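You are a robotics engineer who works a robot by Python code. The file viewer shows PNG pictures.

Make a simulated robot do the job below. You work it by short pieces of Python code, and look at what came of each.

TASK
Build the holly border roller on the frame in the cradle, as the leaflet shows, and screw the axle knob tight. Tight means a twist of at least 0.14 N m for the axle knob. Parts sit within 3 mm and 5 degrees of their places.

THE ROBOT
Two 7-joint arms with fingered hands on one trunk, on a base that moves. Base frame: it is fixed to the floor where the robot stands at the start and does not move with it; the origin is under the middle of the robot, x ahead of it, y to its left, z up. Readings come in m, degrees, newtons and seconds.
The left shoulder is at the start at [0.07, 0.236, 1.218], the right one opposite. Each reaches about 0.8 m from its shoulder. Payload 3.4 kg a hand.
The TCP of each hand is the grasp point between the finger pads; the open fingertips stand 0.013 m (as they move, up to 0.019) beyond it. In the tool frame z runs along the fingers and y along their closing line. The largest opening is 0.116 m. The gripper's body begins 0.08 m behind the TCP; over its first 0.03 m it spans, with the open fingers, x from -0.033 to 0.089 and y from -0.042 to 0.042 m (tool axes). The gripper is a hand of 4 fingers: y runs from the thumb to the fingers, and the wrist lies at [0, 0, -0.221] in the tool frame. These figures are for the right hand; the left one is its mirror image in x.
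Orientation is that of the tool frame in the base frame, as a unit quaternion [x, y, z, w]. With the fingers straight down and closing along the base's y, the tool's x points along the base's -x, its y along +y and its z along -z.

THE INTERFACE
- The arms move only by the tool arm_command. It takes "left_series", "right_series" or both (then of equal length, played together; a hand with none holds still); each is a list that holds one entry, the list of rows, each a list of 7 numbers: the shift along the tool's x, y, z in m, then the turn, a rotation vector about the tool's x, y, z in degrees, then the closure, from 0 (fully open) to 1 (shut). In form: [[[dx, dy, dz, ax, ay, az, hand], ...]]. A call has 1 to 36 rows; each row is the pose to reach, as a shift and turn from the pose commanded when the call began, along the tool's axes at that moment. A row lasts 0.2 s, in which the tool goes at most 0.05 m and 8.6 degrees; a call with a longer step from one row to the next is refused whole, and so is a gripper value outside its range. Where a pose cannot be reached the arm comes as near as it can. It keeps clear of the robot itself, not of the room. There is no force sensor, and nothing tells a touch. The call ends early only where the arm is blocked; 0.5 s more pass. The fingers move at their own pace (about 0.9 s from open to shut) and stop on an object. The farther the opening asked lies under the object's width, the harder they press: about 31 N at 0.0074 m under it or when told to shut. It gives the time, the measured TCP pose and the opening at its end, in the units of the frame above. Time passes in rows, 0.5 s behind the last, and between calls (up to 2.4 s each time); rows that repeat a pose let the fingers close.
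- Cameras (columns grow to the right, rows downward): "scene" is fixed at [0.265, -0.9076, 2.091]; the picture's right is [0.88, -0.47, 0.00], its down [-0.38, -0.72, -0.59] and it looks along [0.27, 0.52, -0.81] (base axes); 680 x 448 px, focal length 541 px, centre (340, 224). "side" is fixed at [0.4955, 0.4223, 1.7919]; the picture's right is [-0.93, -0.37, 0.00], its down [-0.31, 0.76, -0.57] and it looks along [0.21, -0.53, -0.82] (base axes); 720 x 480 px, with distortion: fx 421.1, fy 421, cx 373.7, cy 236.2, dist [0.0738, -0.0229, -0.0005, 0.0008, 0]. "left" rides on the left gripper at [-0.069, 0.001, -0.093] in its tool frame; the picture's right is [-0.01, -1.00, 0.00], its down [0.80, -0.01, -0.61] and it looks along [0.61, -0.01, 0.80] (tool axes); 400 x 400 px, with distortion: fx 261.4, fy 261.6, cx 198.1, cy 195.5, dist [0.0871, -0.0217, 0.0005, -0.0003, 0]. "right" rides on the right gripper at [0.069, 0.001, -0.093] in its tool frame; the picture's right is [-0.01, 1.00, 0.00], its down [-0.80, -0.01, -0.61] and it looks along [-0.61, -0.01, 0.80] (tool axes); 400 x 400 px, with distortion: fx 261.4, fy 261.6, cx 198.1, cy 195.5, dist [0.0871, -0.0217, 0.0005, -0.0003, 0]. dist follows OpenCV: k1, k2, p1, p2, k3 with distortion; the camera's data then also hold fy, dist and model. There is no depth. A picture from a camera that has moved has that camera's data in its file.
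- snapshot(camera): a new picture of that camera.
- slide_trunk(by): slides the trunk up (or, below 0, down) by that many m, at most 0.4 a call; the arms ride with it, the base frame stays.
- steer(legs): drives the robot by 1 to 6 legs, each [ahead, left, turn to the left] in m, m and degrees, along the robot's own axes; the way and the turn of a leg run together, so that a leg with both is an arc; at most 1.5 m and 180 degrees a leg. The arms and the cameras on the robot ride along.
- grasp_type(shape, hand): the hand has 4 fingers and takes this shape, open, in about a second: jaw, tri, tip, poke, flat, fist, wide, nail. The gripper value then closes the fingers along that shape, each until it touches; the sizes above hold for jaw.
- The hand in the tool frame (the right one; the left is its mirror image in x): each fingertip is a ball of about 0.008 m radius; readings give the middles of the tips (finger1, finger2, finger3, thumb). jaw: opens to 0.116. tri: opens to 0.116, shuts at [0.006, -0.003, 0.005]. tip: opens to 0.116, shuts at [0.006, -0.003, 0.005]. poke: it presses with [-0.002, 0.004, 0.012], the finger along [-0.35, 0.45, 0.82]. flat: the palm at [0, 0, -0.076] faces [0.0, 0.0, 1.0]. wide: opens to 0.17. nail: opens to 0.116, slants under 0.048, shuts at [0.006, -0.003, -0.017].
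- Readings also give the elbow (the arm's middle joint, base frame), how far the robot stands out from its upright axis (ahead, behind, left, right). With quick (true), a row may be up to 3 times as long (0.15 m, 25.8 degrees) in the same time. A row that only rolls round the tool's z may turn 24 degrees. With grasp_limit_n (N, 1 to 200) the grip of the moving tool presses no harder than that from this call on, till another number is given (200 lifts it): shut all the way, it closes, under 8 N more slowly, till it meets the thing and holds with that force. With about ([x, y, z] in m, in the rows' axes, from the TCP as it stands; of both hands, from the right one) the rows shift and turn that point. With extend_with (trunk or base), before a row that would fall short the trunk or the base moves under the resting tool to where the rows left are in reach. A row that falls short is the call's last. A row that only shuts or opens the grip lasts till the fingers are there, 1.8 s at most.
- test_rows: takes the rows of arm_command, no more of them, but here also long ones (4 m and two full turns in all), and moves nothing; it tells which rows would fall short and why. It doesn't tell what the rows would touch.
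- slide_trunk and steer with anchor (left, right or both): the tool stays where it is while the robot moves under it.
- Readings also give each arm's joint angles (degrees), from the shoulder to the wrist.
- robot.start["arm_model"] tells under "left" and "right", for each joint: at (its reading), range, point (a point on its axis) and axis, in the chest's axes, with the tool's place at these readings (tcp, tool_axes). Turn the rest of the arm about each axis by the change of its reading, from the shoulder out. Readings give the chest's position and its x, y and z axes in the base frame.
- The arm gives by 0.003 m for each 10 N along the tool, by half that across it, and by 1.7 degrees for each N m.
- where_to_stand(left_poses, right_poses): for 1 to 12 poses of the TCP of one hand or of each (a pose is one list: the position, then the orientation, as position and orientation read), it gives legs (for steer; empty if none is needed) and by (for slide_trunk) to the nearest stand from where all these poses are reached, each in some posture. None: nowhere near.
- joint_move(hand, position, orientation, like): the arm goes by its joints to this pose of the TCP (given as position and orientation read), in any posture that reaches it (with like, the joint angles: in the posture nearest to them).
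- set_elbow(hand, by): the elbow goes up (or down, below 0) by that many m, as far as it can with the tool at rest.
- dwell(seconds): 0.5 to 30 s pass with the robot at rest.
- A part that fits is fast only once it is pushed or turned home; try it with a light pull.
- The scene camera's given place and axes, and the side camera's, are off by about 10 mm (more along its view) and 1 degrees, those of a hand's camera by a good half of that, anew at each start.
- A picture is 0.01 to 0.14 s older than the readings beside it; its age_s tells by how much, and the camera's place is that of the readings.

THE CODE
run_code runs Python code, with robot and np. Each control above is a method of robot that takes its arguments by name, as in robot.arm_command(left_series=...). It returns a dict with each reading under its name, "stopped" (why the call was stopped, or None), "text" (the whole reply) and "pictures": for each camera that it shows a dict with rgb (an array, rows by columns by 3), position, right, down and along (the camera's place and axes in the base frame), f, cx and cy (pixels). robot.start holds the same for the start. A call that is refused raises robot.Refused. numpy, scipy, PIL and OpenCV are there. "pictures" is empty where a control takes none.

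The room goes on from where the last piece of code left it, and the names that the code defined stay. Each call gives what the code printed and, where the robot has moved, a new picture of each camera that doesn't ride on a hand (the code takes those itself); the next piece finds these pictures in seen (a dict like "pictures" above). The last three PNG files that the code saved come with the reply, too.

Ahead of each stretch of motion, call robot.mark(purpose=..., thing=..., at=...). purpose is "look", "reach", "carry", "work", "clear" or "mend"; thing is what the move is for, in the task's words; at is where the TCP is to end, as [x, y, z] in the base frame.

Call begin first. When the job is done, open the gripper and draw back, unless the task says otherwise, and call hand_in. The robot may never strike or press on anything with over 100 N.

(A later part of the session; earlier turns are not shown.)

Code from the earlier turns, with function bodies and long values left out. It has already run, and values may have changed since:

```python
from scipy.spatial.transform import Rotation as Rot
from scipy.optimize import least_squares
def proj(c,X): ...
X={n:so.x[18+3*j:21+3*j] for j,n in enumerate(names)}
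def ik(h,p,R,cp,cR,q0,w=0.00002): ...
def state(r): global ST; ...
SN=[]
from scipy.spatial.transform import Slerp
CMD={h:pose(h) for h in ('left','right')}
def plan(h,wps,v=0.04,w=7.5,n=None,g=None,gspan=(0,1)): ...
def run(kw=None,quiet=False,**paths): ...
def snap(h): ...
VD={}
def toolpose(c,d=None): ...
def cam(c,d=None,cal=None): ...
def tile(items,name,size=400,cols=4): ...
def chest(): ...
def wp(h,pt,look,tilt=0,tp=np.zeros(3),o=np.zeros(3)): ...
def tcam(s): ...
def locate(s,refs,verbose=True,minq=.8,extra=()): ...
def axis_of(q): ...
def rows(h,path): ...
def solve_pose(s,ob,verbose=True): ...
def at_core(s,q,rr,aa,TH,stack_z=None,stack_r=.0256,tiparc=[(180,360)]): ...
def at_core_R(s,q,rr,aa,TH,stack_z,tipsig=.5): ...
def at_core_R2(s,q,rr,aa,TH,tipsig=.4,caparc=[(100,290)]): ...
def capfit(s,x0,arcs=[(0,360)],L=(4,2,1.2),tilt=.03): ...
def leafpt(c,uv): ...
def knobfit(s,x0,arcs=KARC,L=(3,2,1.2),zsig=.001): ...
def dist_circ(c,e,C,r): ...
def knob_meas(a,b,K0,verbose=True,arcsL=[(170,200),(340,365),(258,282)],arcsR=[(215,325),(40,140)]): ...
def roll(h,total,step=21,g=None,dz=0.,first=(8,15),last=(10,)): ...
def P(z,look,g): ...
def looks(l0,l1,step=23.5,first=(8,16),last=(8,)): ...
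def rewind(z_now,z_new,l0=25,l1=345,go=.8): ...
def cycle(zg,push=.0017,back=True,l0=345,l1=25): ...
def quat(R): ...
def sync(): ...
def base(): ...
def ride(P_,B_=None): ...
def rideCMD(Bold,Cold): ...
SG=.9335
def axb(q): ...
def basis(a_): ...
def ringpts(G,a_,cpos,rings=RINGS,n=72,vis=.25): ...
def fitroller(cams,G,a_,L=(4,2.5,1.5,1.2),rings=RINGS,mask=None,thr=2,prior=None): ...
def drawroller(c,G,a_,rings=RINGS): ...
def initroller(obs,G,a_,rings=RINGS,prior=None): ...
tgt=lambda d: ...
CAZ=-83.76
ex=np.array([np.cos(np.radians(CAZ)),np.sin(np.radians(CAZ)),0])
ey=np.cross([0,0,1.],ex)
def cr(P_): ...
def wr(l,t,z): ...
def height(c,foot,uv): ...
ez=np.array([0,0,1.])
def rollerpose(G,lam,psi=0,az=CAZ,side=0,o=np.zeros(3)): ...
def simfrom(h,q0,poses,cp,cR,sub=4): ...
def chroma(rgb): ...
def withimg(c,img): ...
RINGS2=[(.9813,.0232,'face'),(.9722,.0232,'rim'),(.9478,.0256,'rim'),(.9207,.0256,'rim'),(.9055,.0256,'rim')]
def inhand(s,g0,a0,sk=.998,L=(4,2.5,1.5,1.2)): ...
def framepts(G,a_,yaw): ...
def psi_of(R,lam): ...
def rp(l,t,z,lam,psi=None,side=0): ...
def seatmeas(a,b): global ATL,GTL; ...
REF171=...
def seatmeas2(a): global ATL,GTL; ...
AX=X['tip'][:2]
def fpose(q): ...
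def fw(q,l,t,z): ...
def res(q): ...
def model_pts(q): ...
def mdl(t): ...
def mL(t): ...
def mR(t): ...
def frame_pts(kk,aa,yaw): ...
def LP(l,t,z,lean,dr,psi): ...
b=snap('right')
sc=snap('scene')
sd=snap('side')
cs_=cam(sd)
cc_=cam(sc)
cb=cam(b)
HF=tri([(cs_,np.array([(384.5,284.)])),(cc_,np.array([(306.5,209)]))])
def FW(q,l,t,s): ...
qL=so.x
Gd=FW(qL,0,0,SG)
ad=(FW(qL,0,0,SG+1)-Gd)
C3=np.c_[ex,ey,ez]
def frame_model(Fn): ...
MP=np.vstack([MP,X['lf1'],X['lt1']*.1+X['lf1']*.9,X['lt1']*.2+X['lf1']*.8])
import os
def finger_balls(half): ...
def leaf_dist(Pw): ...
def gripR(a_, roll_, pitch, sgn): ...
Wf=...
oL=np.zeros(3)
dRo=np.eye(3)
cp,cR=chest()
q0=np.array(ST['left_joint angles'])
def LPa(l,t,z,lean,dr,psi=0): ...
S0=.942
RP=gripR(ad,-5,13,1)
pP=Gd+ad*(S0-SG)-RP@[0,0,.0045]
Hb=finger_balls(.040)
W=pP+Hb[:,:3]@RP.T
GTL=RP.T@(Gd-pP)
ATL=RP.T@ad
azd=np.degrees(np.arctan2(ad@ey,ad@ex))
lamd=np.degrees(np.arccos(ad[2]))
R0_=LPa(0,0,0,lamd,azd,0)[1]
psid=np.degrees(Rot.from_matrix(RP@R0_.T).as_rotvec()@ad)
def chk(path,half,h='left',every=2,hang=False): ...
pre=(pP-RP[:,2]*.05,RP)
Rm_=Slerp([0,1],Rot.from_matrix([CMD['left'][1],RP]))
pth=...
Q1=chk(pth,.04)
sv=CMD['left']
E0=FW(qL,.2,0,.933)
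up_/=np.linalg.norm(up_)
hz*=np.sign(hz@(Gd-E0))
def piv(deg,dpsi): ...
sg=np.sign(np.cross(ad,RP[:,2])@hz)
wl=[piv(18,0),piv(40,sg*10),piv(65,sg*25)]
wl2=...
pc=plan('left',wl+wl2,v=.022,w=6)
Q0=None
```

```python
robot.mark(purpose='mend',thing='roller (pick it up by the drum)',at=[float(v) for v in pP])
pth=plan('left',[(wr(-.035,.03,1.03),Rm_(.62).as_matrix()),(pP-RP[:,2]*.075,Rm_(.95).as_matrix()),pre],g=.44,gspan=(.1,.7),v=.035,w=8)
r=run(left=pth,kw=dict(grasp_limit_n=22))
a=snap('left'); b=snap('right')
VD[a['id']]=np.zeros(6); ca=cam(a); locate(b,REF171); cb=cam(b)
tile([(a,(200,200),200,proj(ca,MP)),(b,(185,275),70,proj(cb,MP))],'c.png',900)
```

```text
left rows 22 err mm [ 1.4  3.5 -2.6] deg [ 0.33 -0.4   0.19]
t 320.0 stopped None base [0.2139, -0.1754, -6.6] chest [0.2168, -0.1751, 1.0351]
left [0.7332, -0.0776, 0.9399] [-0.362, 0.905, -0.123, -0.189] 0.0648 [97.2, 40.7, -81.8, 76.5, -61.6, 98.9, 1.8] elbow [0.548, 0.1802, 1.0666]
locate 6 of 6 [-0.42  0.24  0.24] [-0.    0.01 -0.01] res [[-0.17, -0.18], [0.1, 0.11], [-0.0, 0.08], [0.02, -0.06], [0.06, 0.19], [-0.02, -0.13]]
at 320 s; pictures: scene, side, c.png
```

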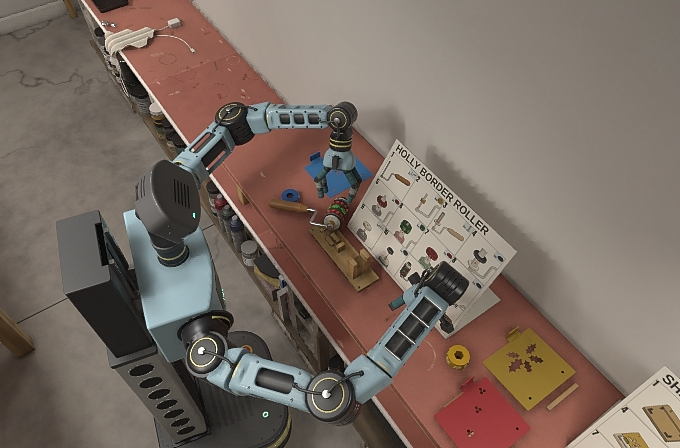

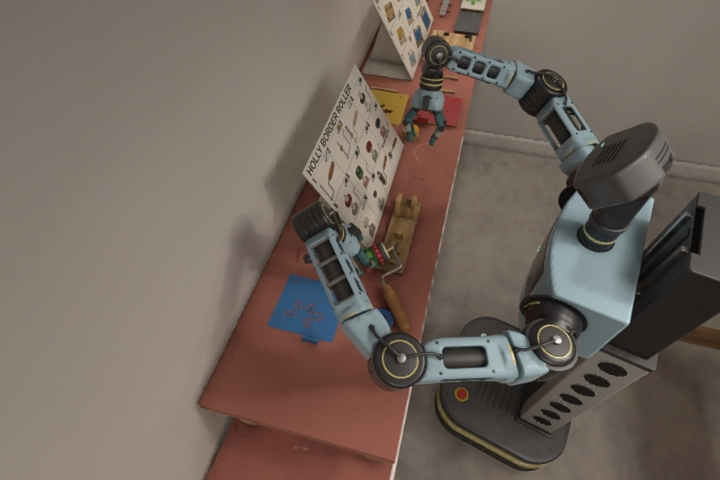

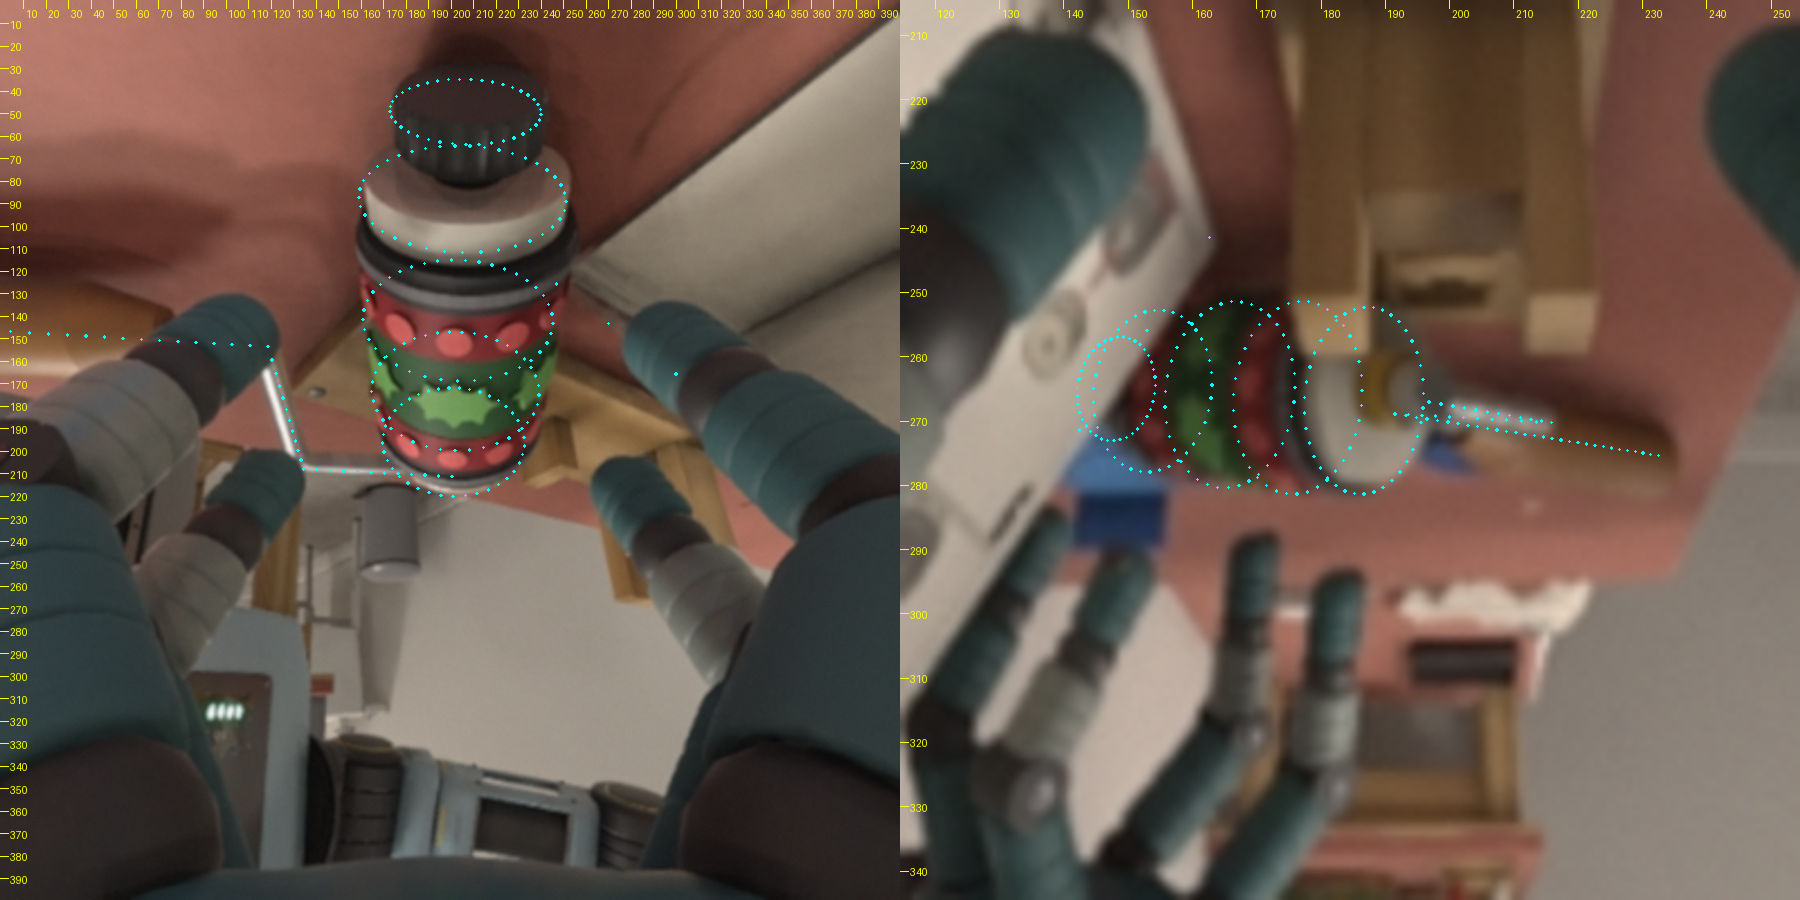

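```python
ct=tcam(a); pT,RT=toolpose(a); g0=RT.T@(Gd-pT); a0_=RT.T@ad
obs=[(ct,0,(162,77)),(ct,0,(253.5,77)),(ct,0,(207,98.5)),(ct,0,(180,94)),(ct,0,(235,94)),(ct,1,(206,117)),(ct,1,(180,112)),(ct,1,(232,112)),(ct,2,(203,161)),(ct,2,(175,155)),(ct,2,(230,156)),(ct,3,(201,194.5)),(ct,3,(180,190)),(ct,3,(222,190))]
g1,a1_=initroller(obs,g0,a0_,rings=RINGS2)
g2,a2_,sk_,e_=inhand(a,g1,a1_,.9985,L=(3,2,1.5,1.2))
print('predicted',g0,a0_)
Gw_=pT+RT@g2; aw_=RT@a2_; print('world',cr(Gw_),C3.T@aw_,'lowest cap rim z',(Gw_+aw_*(.9813-SG))[2]-.0232*np.sqrt(1-aw_[2]**2))
tile([(a,(205,120),110,np.vstack([e_]))],'c.png',1100)
tile([(a,(205,120),110,drawroller(ct,g2,a2_,RINGS2))],'d.png',1100)
```

```text
[ 0.009  -0.0025  0.0554] [-0.9854 -0.0169 -0.1693] [-1.8  0.5  0.3  0.6 -0.8  0.2  0.2 -1.4  0.6  1.7  0.1 -0.1  0.5 -1.2]
in hand [ 0.0095 -0.0044  0.0564] [-0.9847  0.0191 -0.1733] knob top s 0.9986 r 0.0151 rms 0.2 173 sd [0.07 0.1  0.14] [0.08 0.13]
predicted [ 0.0129 -0.0024  0.0558] [-0.9766 -0.0033 -0.2151]
world [[-27.6  53.9 893.8]] [-0.5969  0.7557 -0.2693] lowest cap rim z 0.8585919330226992
at 320 s; pictures: c.png, d.png
```

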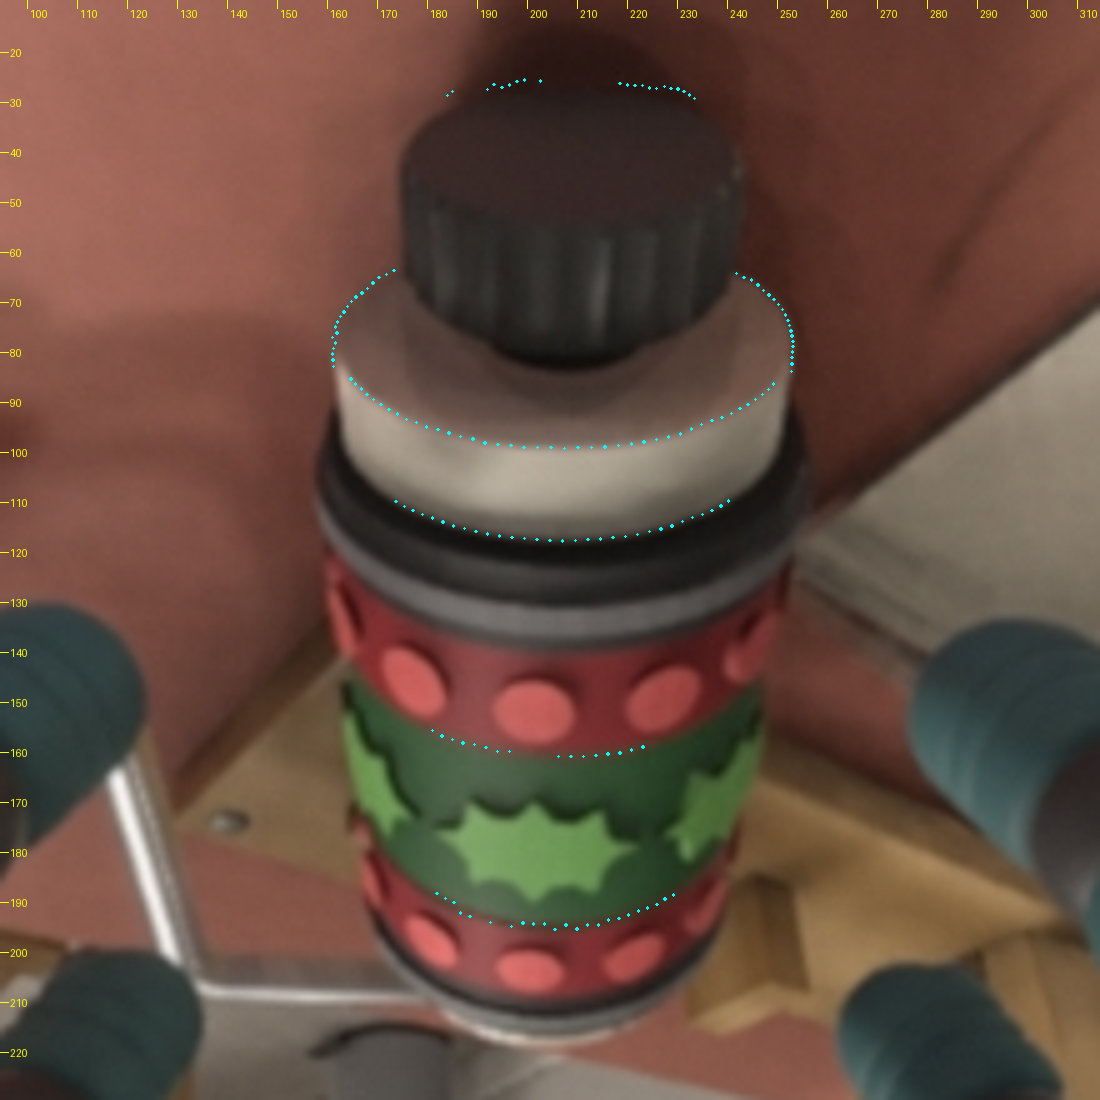

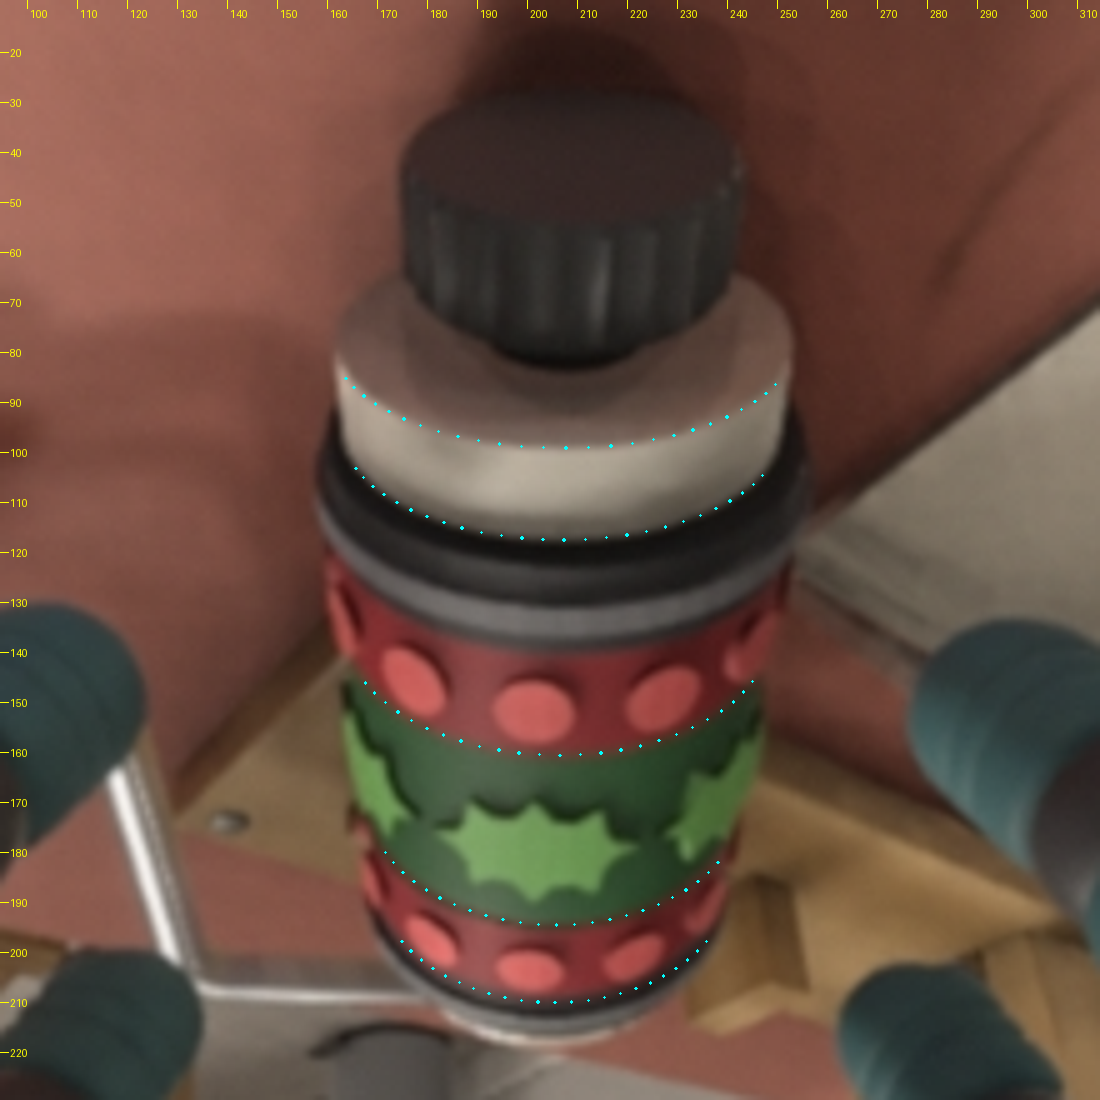

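```python
VD[a['id']]=np.zeros(6); ca=cam(a); print('s1',proj(ca,X['s1']).round(1))
edge=np.array([X['lf1']+(X['lt1']-X['lf1'])*f for f in np.linspace(0,.4,25)])
edge2=np.array([wr(.004,.063+.5*s_,.859+.866*s_) for s_ in np.linspace(0,.12,25)])
tile([(a,(270,170),135,np.vstack([proj(ca,edge),proj(ca,X['s1'])]))],'c.png',1000)
Gd,ad=Gw_,aw_
hd=HF-Gd; hd-=ad*(hd@ad); hd/=np.linalg.norm(hd)
nd=np.cross(ad,hd)
so=least_squares(lambda t:np.r_[(proj(ca,Gd+(hd*np.cos(t[0])+nd*np.sin(t[0]))*t[1]+ad*(t[2]-SG))[0]-(133.5,207)),(proj(cc_,Gd+(hd*np.cos(t[0])+nd*np.sin(t[0]))*.2)[0]-(269.5,202.3)),(t[2]-.874)/.002],[0,.055,.874],x_scale=[.02,1e-3,1e-3]); print(so.x,so.fun.round(1))
hd=hd*np.cos(so.x[0])+nd*np.sin(so.x[0]); LV=so.x[1]
Wf=np.array([Gd+hd*LV+ad*(z-SG) for z in np.linspace(.874,.933,30)]+[Gd+hd*l for l in np.linspace(LV,.1,20)]); print('end',cr(Gd+hd*.2))
for s0_ in (.935,.939,.943):
 for roll_ in (-10,-6,-2):
    R=gripR(ad,roll_,12,1); p=Gd+ad*(s0_-SG)-R@[0,0,.0045]; Hb=finger_balls(.0405); W=p+Hb[:,:3]@R.T
    print(s0_,roll_,'leaflet',round((leaf_dist(W)-Hb[:,3]).min()*1e3,1),'low',round((W[:,2]-Hb[:,3]).min(),4),'wire',round((np.linalg.norm(W[:,None]-Wf[None],axis=2)-Hb[:,3:4]-.003).min()*1e3,1),cr(W[[0,15,30,45]]).tolist())
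```

```text
s1 [[141. 175.]]
[-0.0199  0.0581  0.8752] [-0.   0.4  0.8  0.3  0.6]
end [[-179.8  -74.   872. ]]
0.935 -10 leaflet 8.7 low 0.8691 wire 5.4 [[-8.1, 94.8, 891.0], [-68.4, 42.4, 877.4], [11.7, 67.5, 908.5], [-48.5, 15.1, 894.9]]
0.935 -6 leaflet 8.6 low 0.8717 wire 7.0 [[-7.6, 94.2, 888.3], [-69.4, 42.5, 880.1], [12.7, 67.3, 905.8], [-49.1, 15.6, 897.7]]
0.935 -2 leaflet 6.6 low 0.8744 wire 8.2 [[-7.2, 93.6, 885.5], [-70.2, 42.8, 882.8], [13.5, 67.0, 903.1], [-49.6, 16.2, 900.4]]
0.939 -10 leaflet 9.1 low 0.868 wire 5.4 [[-10.5, 97.8, 889.9], [-70.7, 45.4, 876.4], [9.3, 70.5, 907.4], [-50.9, 18.1, 893.9]]
0.939 -6 leaflet 6.2 low 0.8706 wire 7.1 [[-10.0, 97.3, 887.2], [-71.8, 45.5, 879.0], [10.3, 70.3, 904.8], [-51.5, 18.6, 896.6]]
0.939 -2 leaflet 3.4 low 0.8733 wire 8.2 [[-9.6, 96.6, 884.4], [-72.6, 45.8, 881.7], [11.1, 70.0, 902.1], [-52.0, 19.2, 899.3]]
0.943 -10 leaflet 6.5 low 0.8669 wire 5.4 [[-12.9, 100.8, 888.8], [-73.1, 48.4, 875.3], [6.9, 73.5, 906.3], [-53.3, 21.1, 892.8]]
0.943 -6 leaflet 3.2 low 0.8695 wire 7.1 [[-12.3, 100.3, 886.1], [-74.1, 48.6, 877.9], [7.9, 73.3, 903.7], [-53.9, 21.6, 895.5]]
0.943 -2 leaflet 0.3 low 0.8722 wire 8.2 [[-12.0, 99.6, 883.4], [-75.0, 48.8, 880.6], [8.7, 73.0, 901.0], [-54.4, 22.3, 898.3]]
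at 320 s; pictures: c.png
```

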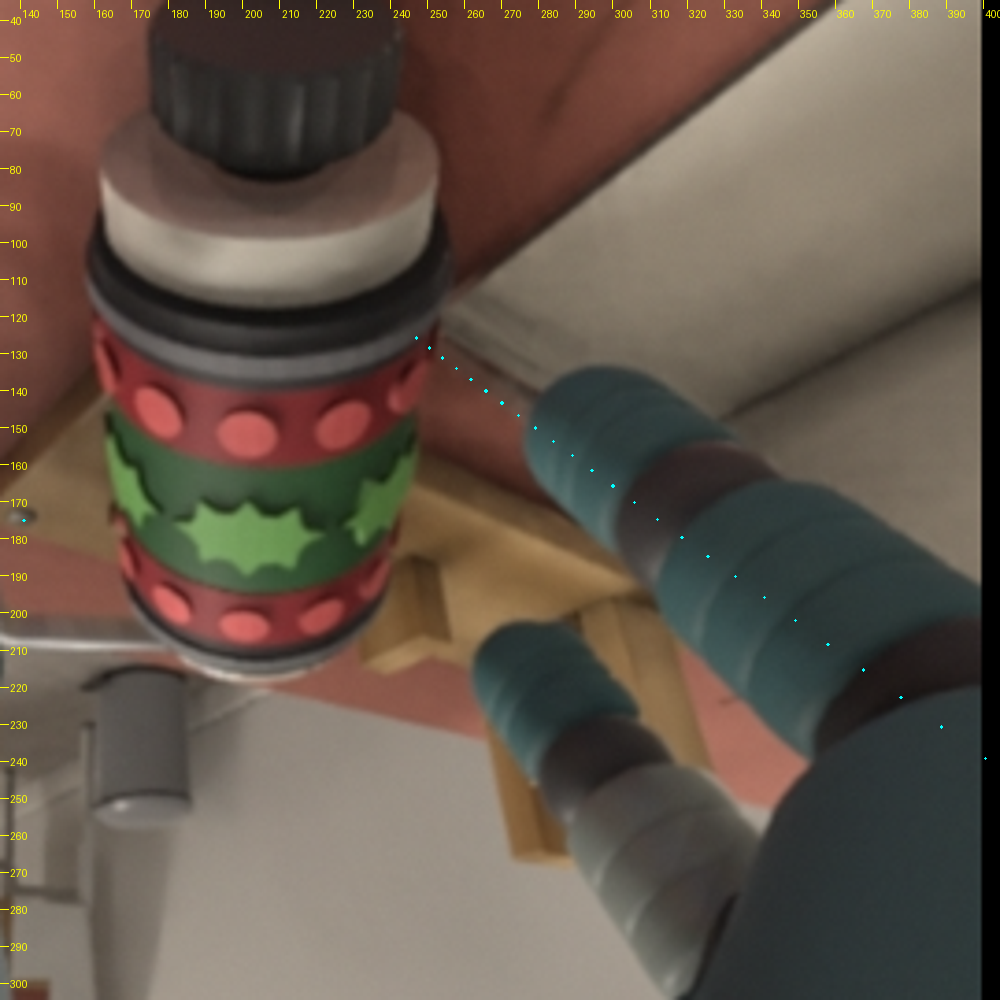

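```python
S0=.935; RP=gripR(ad,-7,12,1); pP=Gd+ad*(S0-SG)-RP@[0,0,.0045]
oL=pT-CMD['left'][0]; dRo=RT@CMD['left'][1].T; print(oL,np.degrees(Rot.from_matrix(dRo).as_rotvec()))
pth=plan('left',[(pP-RP[:,2]*.025-oL,dRo.T@RP),(pP-oL,dRo.T@RP)],v=.012,w=3,g=.45)
for p_,R_,g_ in pth:
    W=p_+oL+Hb[:,:3]@(dRo@R_).T; print(round((leaf_dist(W)-Hb[:,3]).min()*1e3,1),end=' ')
r=run(left=pth)
a=snap('left')
pT,RT=toolpose(a); g2,a2_,sk_,e_=inhand(a,RP.T@(Gd-pP),RP.T@ad,.9985,L=(6,4,2.5,1.5,1.2))
print('wanted',RP.T@(Gd-pP),RP.T@ad, 'axis point at tool x=0',g2-a2_*g2[0]/a2_[0],ST['left_fingertips'])
tile([(a,(200,200),200,e_)],'c.png',1000)
```

```text
[ 0.0008  0.0041 -0.0024] [ 0.3892 -0.4024  0.2425]
20.6 18.4 15.0 11.4 9.3 8.9 left rows 6 err mm [ 1.7  2.2 -1.5] deg [ 0.19 -0.29  0.24]
t 321.7 stopped None base [0.2139, -0.1754, -6.6] chest [0.2168, -0.1751, 1.0351]
left [0.7181, -0.1051, 0.8983] [-0.369, 0.896, -0.148, -0.199] 0.0634 [91.6, 42.9, -82.1, 84.2, -62.4, 89.9, 4.8] elbow [0.5426, 0.1863, 1.0427]
in hand [0.0018 0.0007 0.0057] [-0.9756 -0.0041 -0.2195] knob top s 0.9977 r 0.015 rms 0.13 195 sd [0.04 0.06 0.05] [0.05 0.07]
wanted [ 0.0015 -0.      0.0048] [-0.9781 -0.     -0.2079] axis point at tool x=0 [0.     0.0007 0.0053] [[-0.0186, 0.0396, 0.0053], [0.0192, 0.0389, 0.0047], [0.0191, -0.0396, 0.0049], [-0.0184, -0.0397, 0.006]]
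at 322 s; pictures: scene, side, c.png
```

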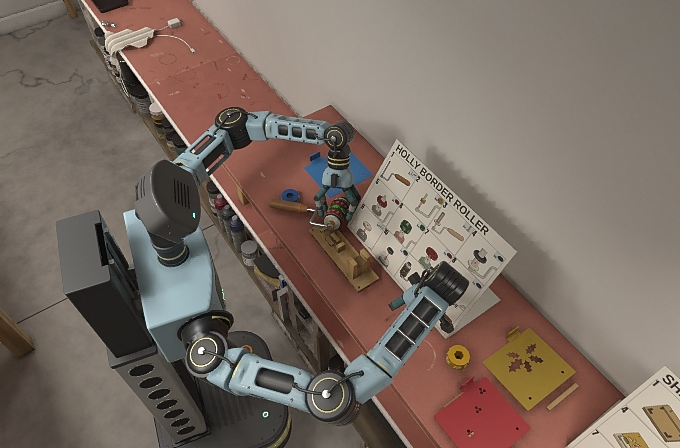

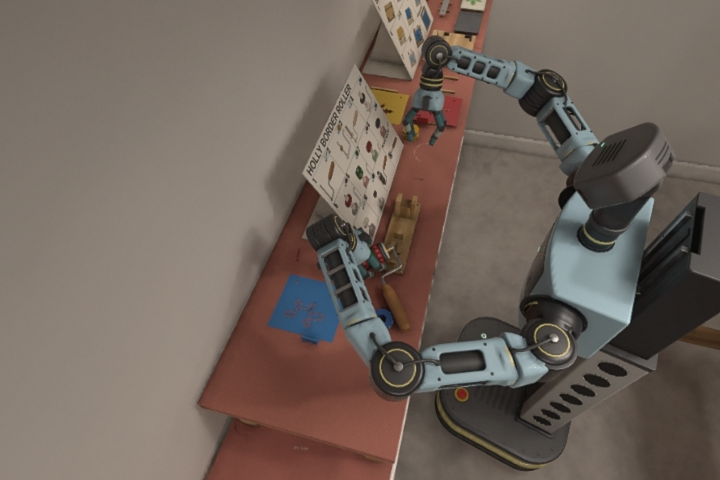

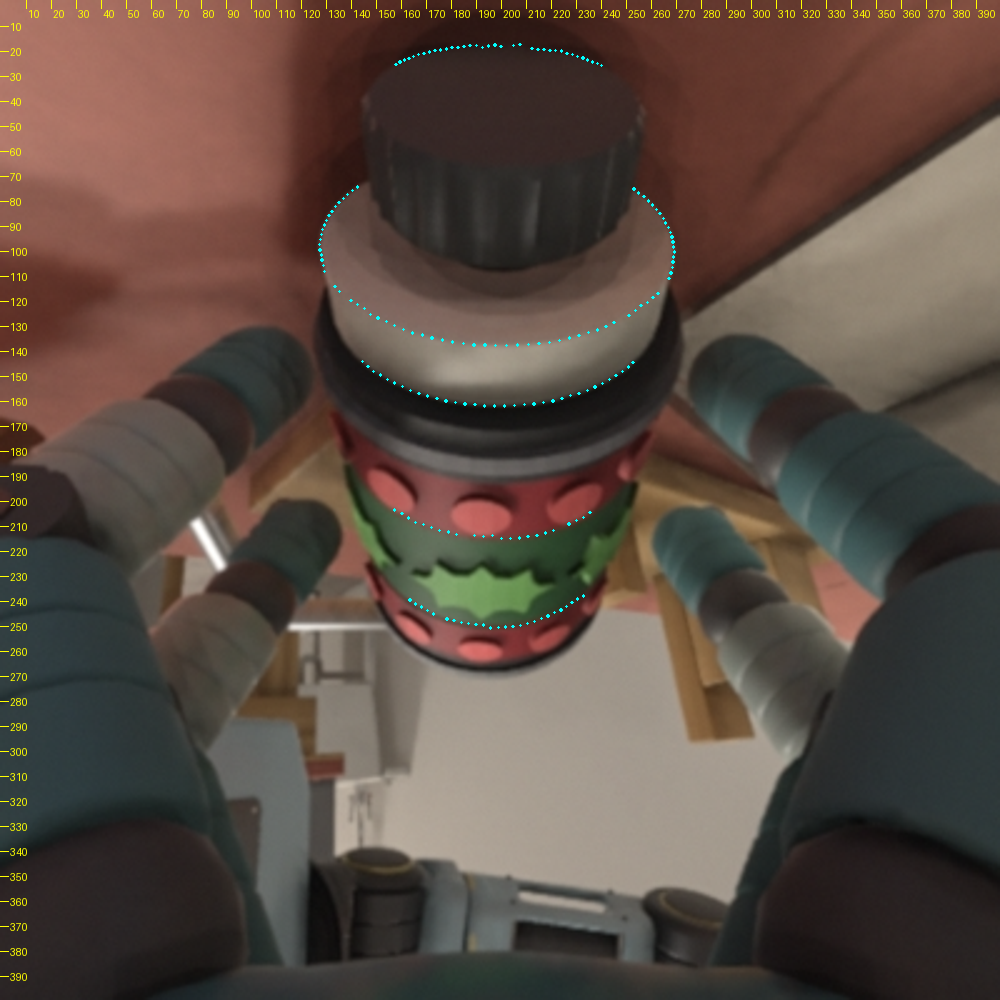

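```python
oL=pT-CMD['left'][0]; dRo=RT@CMD['left'][1].T
Gd=pT+RT@g2; ad=RT@a2_; GTL=g2-np.array([0,.0007,.0008]); ATL=a2_; RP=RT
pg=CMD['left'][0]+RT@np.array([0,.0007,.0008])
E0=Gd+.2*hd; up_=ez-ad*ad[2]; up_/=np.linalg.norm(up_); hz=np.cross(ad,up_); hz*=np.sign(hz@(Gd-E0))
def piv(deg,dpsi):
    G=E0+.2*(hz*np.cos(np.radians(deg))+up_*np.sin(np.radians(deg))); R=Rot.from_rotvec(ad*np.radians(dpsi)).as_matrix()@RP; return G-R@GTL-oL,dRo.T@R
a_st=np.degrees(np.arcsin((Gd-E0)@up_/.2)); print(a_st)
Rc_=CMD['left'][1]
pth=[(pg,Rc_,.45),(pg,Rc_,1.),(pg,Rc_,1.)]+[(*piv(a_st+d,0),1.) for d in (1.2,3.5,6.5,9)]
r=run(left=pth,kw=dict(grasp_limit_n=22))
a=snap('left')
pT,RT=toolpose(a); g2,a2_,sk_,e_=inhand(a,GTL,ATL,.998,L=(6,4,2.5,1.5,1.2))
print('axis point at tool x=0',g2-a2_*g2[0]/a2_[0],ST['left_fingertips'])
tile([(a,(200,200),200,e_)],'c.png',800)
```

```text
6.520849619014325
left rows 7 err mm [2.6 3.  0.3] deg [ 0.19 -0.29  0.24]
t 324.4 stopped None base [0.2139, -0.1754, -6.6] chest [0.2171, -0.175, 1.0351]
left [0.7195, -0.0946, 0.9292] [-0.369, 0.896, -0.148, -0.199] 0.0463 [94.2, 43.2, -80.5, 82.9, -60.9, 93.6, 5.3] elbow [0.543, 0.1926, 1.0584]
in hand [0.0019 0.0005 0.0052] [-0.9709 -0.0092 -0.2393] knob top s 0.9976 r 0.0147 rms 0.2 179 sd [0.06 0.07 0.07] [0.06 0.09]
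axis point at tool x=0 [0.     0.0005 0.0048] [[-0.0187, 0.0319, 0.0036], [0.0194, 0.0326, 0.0037], [0.019, -0.0296, 0.0041], [-0.0195, -0.0296, 0.004]]
at 324 s; pictures: scene, side, c.png
```

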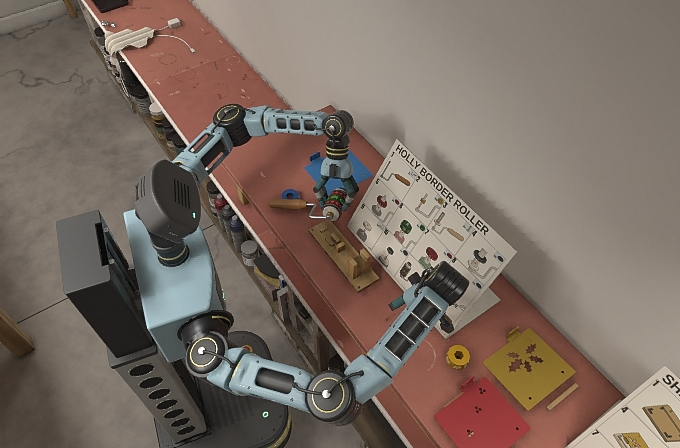

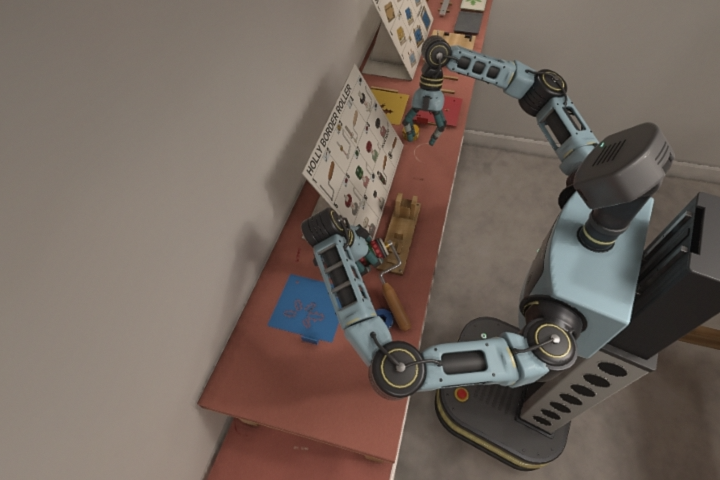

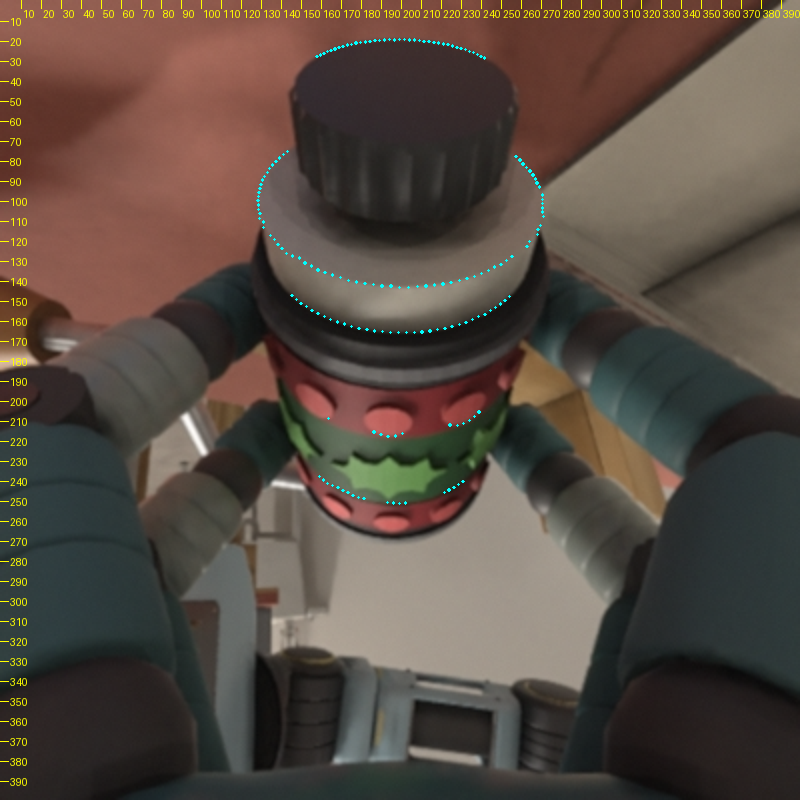

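```python
GTL,ATL=g2,a2_; oL=pT-CMD['left'][0]; dRo=RT@CMD['left'][1].T; print(oL)
azd=np.degrees(np.arctan2(ad@ey,ad@ex)); lamd=np.degrees(np.arccos(ad[2]))
R0_=rollerpose([0,0,0],lamd,0,az=CAZ+azd)[1]; psid=np.degrees(Rot.from_matrix(RP@R0_.T).as_rotvec()@ad); print(azd,lamd,psid)
sg=np.sign(np.cross(ad,RP[:,2])@hz); print(sg)
wl=[piv(38,sg*8),piv(62,sg*24)]
wl2=[LPa(-.17,-.035,1.10,96,116,psid+sg*36),LPa(-.15,-.02,1.11,72,80,sg*30),LPa(-.10,-.012,1.105,50,35,sg*6),LPa(-.03,0,1.08,30,0,12)]
pc=plan('left',wl+wl2,v=.022,w=6); print(len(pc)); Q0=None; chk(pc,.031,hang=True)
print(robot.test_rows(left_series=[rows('left',pc)])['text'][:300])
```

```text
[ 0.0022  0.003  -0.0005]
128.21383407292186 105.1880309940789 -7.148674062597418
-1.0
33
0 [ 95.  43. -80.  82. -60.  94.   5.] 0.0000 tcp [-40.4  56.6 939.2] leaf 23 low 0.913 drum [-37.7  53.4 935.5] end [ -7.4  14.4 741.6] 115
2 [ 97.  49. -77.  86. -58.  95.   6.] 0.0000 tcp [-61.4  52.3 977. ] leaf 54 low 0.949 drum [-58.4  49.4 973.3] end [-28.   10.4 779.6] 87
4 [ 99.  57. -74.  92. -56.  93.   5.] 0.0000 tcp [ -87.7   44.2 1007.9] leaf 90 low 0.977 drum [ -84.4   41.7 1004.3] end [-53.8   2.7 810.5] 84
6 [ 99.  68. -71. 100. -52.  89.   3.] 0.0000 tcp [-120.8   28.9 1033.1] leaf 134 low 0.999 drum [-116.9   26.7 1029.7] end [-86.2 -12.3 835.9] 107
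8 [101.  76. -67. 105. -48.  88.  -1.] 0.0000 tcp [-146.1    5.3 1061.9] leaf 177 low 1.026 drum [-142.     3.4 1058.6] end [-116.8  -32.5  863.5] 141
10 [104.  82. -64. 109. -43.  90.  -7.] 0.0000 tcp [-167.1  -28.  1094.7] leaf 225 low 1.057 drum [-163.1  -30.  1091.4] end [-148.3  -56.7  893.8] 184
12 [105.  81. -63. 107. -42.  93. -15.] 0.0000 tcp [-170.8  -35.2 1106.4] leaf 238 low 1.070 drum [-167.   -37.2 1102.9] end [-163.   -47.4  903.2] 192
14 [106.  75. -62. 104. -44.  98. -22.] 0.0000 tcp [-166.7  -31.6 1111.1] leaf 235 low 1.077 drum [-163.5  -33.8 1107. ] end [-166.4  -20.8  907.5] 183
16 [108.  69. -63. 100. -47. 103. -30.] 0.0000 tcp [-159.6  -26.3 1114.1] leaf 230 low 1.083 drum [-157.1  -28.5 1109.6] end [-159.     7.3  912.8] 166
18 [110.  64. -63.  98. -50. 107. -39.] 0.0000 tcp [-151.3  -21.5 1115.4] leaf 225 low 1.086 drum [-149.5  -23.6 1110.6] end [-142.7   31.5  918.4] 144
20 [111.  62. -63.  98. -53. 107. -48.] 0.0000 tcp [-142.4  -19.  1115.4] leaf 223 low 1.086 drum [-141.1  -20.7 1110.2] end [-118.4   53.5  925.8] 116
22 [112.  60. -64. 100. -56. 106. -57.] 0.0000 tcp [-130.7  -17.7 1114.6] leaf 211 low 1.086 drum [-129.7  -18.8 1109.2] end [-83.9  68.5 935.2] 81
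24 [113.  59. -64. 103. -59. 104. -65.] 0.0000 tcp [-116.3  -16.7 1113.2] leaf 198 low 1.086 drum [-115.6  -17.1 1107.7] end [-41.7  71.5 944.4] 45
26 [113.  58. -65. 106. -62. 101. -73.] 0.0000 tcp [ -99.6  -15.1 1111.3] leaf 185 low 1.087 drum [ -99.1  -14.9 1105.8] end [  3.3  60.9 951.6] 35
28 [112.  61. -65. 110. -63.  92. -82.] 0.0000 tcp [ -78.7  -12.1 1106. ] leaf 170 low 1.082 drum [ -77.6  -11.3 1100.6] end [ 54.9  52.8 965.3] 49
30 [109.  63. -67. 114. -63.  80. -91.] 0.0000 tcp [ -52.    -7.7 1095.2] leaf 154 low 1.070 drum [ -50.2   -6.6 1090. ] end [109.7  30.1 975.7] 74
32 [106.  65. -69. 117. -64.  71. -99.] 0.0000 tcp [ -29.6   -3.9 1085.4] leaf 138 low 1.057 drum [ -27.3   -2.6 1080.5] end [146.1  -1.6 980.9] 104
every row is in reach
left fingertips at the last pose, as now bent (base frame): [[0.691, -0.115, 1.098], [0.686, -0.089, 1.07], [0.627, -0.107, 1.064], [0.632, -0.133, 1.092]]
at 324 s; pictures: scene, side
```

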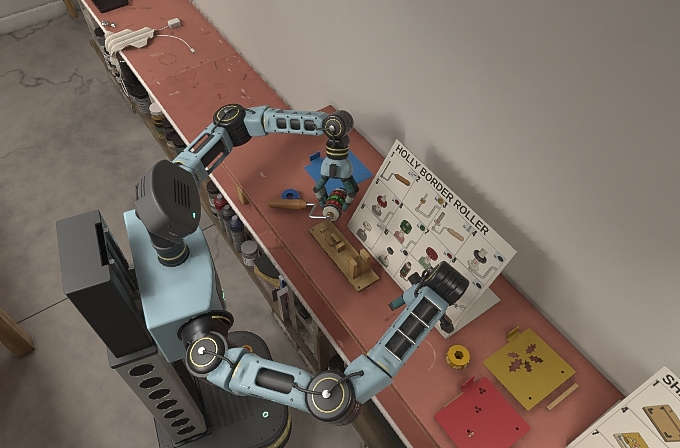

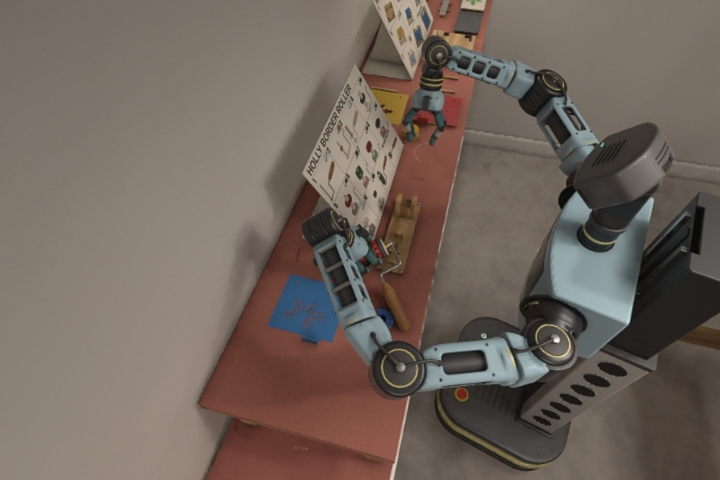

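```python
wl2=[LPa(-.17,-.04,1.10,96,114,psid+sg*36),LPa(-.15,-.045,1.11,75,72,sg*26),LPa(-.10,-.045,1.105,52,22,sg*0),LPa(-.03,-.005,1.08,30,0,12)]
pc=plan('left',wl+wl2,v=.022,w=6); print(len(pc)); chk(pc,.031,hang=True,every=3)
robot.mark(purpose='mend',thing='roller (carry it back to the cradle)',at=[float(v) for v in LPa(0,0,.934,0,0,12)[0]+oL])
tr=robot.test_rows(left_series=[rows('left',pc)])['text'][:300]; print(tr)
assert tr.startswith('every row')
r=run(left=pc)
a=snap('left'); b=snap('right')
pT,RT=toolpose(a); g2,a2_,sk_,e_=inhand(a,GTL,ATL,.998,L=(6,4,2.5,1.5,1.2))
print('axis point at tool x=0',g2-a2_*g2[0]/a2_[0],ST['left_fingertips'])
tile([(a,(200,200),200,e_),(b,(200,200),200,[])],'c.png',800)
```

```text
34
0 [ 95.  43. -80.  82. -60.  94.   5.] 0.0000 tcp [-40.4  56.6 939.2] leaf 23 low 0.913 drum [-37.7  53.4 935.5] end [ -7.4  14.4 741.7] 114
3 [ 98.  52. -75.  88. -57.  95.   6.] 0.0000 tcp [-73.6  48.9 993.6] leaf 71 low 0.965 drum [-70.4  46.1 989.9] end [-39.9   7.1 796.1] 82
6 [ 99.  68. -71. 100. -52.  89.   3.] 0.0000 tcp [-121.1   28.9 1033.3] leaf 134 low 0.999 drum [-117.3   26.7 1029.9] end [-86.6 -12.3 836.2] 107
9 [102.  79. -66. 107. -45.  90.  -4.] 0.0000 tcp [-157.3  -13.8 1078.8] leaf 202 low 1.042 drum [-153.3  -15.8 1075.5] end [-133.6  -48.3  879.1] 165
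12 [105.  81. -63. 107. -40.  94. -15.] 0.0000 tcp [-171.   -41.  1105.9] leaf 241 low 1.069 drum [-167.2  -43.2 1102.4] end [-162.5  -56.1  902.9] 196
15 [107.  72. -62. 102. -43. 103. -26.] 0.0000 tcp [-164.9  -42.8 1112.1] leaf 243 low 1.079 drum [-162.2  -45.3 1107.9] end [-163.8  -28.9  908.6] 185
18 [110.  64. -62.  99. -46. 110. -36.] 0.0000 tcp [-154.1  -44.5 1115.2] leaf 243 low 1.087 drum [-152.6  -47.  1110.4] end [-145.4   -6.4  914.7] 160
21 [112.  59. -63.  99. -50. 112. -49.] 0.0000 tcp [-142.1  -45.8 1115.4] leaf 236 low 1.088 drum [-141.4  -47.7 1110.2] end [-111.9   14.1  922.3] 125
24 [113.  59. -63. 104. -54. 110. -62.] 0.0000 tcp [-126.6  -46.9 1114.3] leaf 224 low 1.088 drum [-126.2  -47.8 1108.8] end [-60.5  25.7 934.8] 82
27 [114.  58. -63. 109. -58. 105. -75.] 0.0000 tcp [-105.7  -47.8 1112.1] leaf 211 low 1.089 drum [-105.4  -47.6 1106.5] end [ -1.3   9.8 945.7] 77
30 [112.  62. -64. 115. -61.  90. -87.] 0.0000 tcp [ -72.5  -37.6 1103.4] leaf 187 low 1.080 drum [ -71.4  -36.7 1098. ] end [ 73.1   0.2 964.7] 94
33 [107.  65. -69. 118. -63.  71. -98.] 0.0000 tcp [ -29.6   -8.9 1085.4] leaf 142 low 1.057 drum [ -27.3   -7.6 1080.5] end [146.1  -6.6 980.9] 108
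every row is in reach
left fingertips at the last pose, as now bent (base frame): [[0.687, -0.116, 1.098], [0.681, -0.09, 1.07], [0.622, -0.108, 1.064], [0.628, -0.134, 1.092]]
left rows 34 err mm [ 0.3  0.3 -1.6] deg [ 0.23 -0.29  0.34]
t 331.8 stopped None base [0.2139, -0.1754, -6.6] chest [0.2167, -0.1764, 1.0329]
left [0.6527, -0.1107, 1.0838] [0.561, 0.726, -0.2, 0.344] 0.0 [92.5, 61.7, -51.7, 118.6, -69.1, 77.2, -94.9] elbow [0.4841, 0.2611, 1.0566]
in hand [0.0018 0.0003 0.0052] [-0.9736 -0.0004 -0.2282] knob top s 0.9987 r 0.0149 rms 0.43 110 sd [0.07 0.11 0.1 ] [0.09 0.13]
axis point at tool x=0 [0.     0.0003 0.0047] [[-0.02, 0.0049, 0.0047], [0.0191, 0.0048, 0.0038], [0.0193, -0.0054, 0.0043], [-0.0193, -0.0045, 0.0034]]
at 332 s; pictures: scene, side, c.png
```

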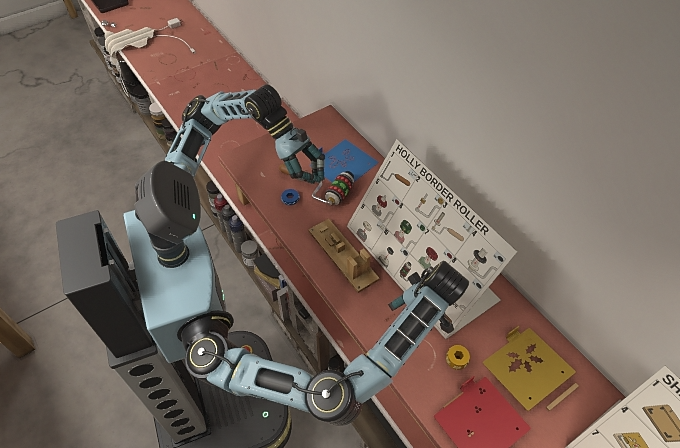

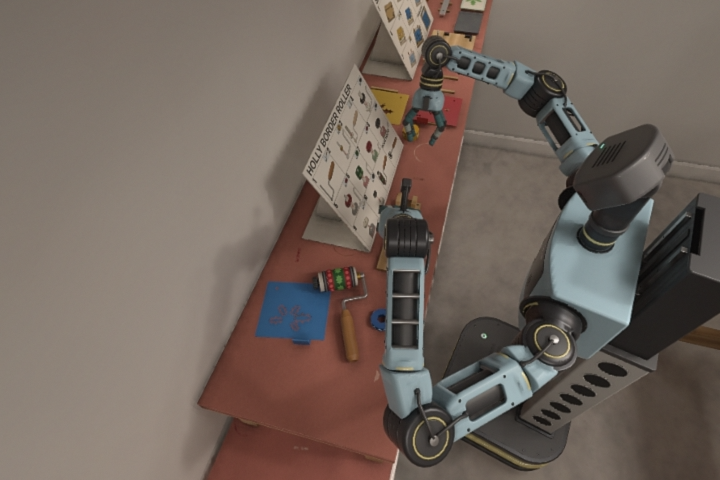

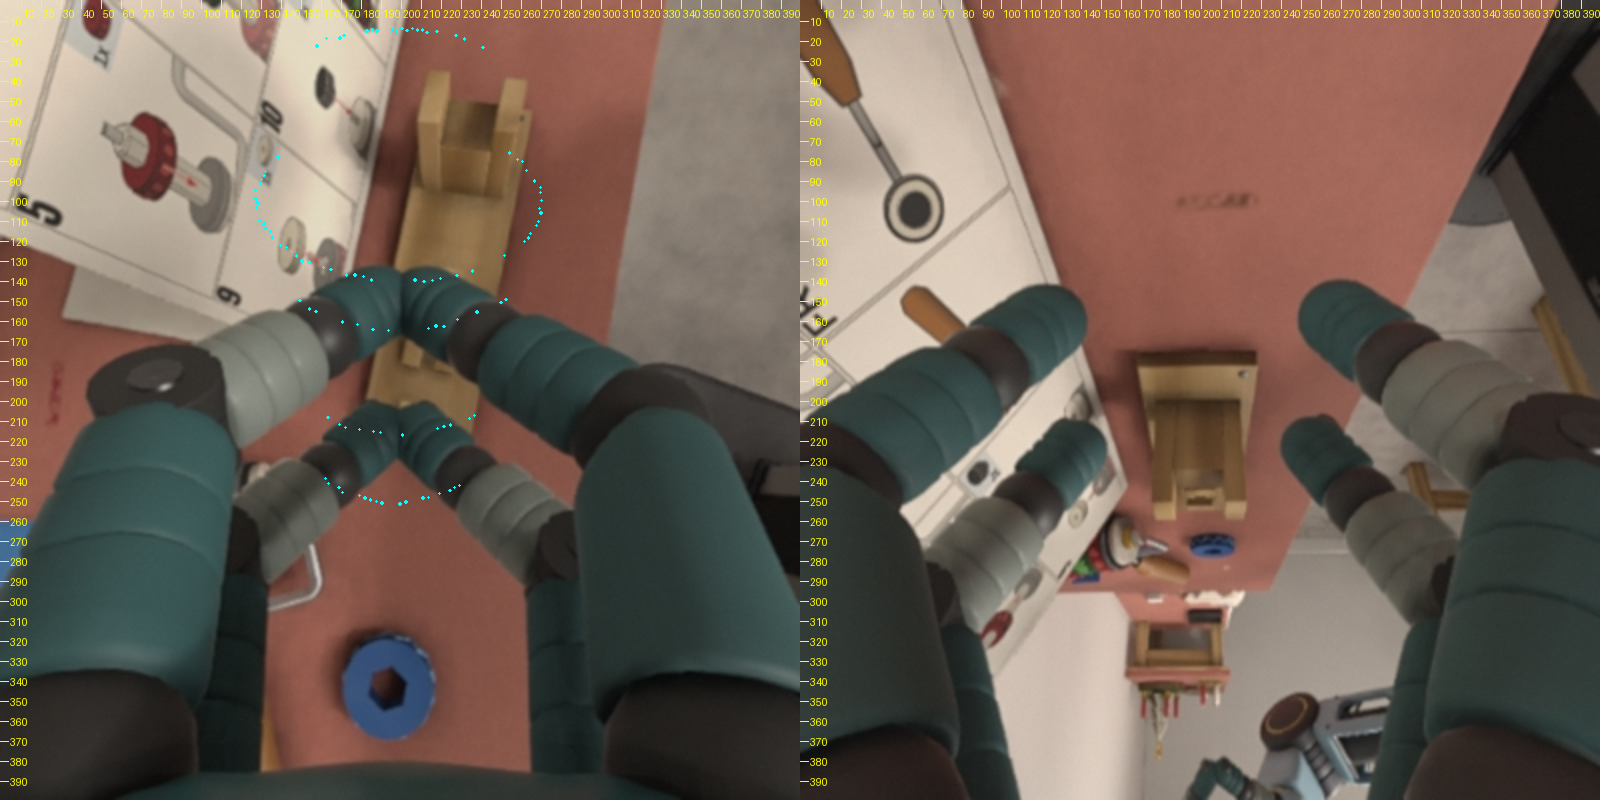

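```python
a=snap('left'); b=snap('right'); sc=snap('scene'); sd=snap('side'); cs_=cam(sd); cc_=cam(sc)
old=[s for s in SN if s['h']=='side']; oldc=[s for s in SN if s['h']=='scene']; print([s['id'] for s in old][:6],[s['id'] for s in oldc][:6])
st0=robot.start['pictures']
tile([(sd,(325,315),80,[]),(st0['side'],(325,315),80,[]),(sc,(325,178),60,[]),(st0['scene'],(325,178),60,[])],'e.png',850,cols=2)
```

```text
[7, 145, 147, 149, 179, 187] [6, 144, 146, 148, 178, 186]
at 332 s; pictures: e.png
```

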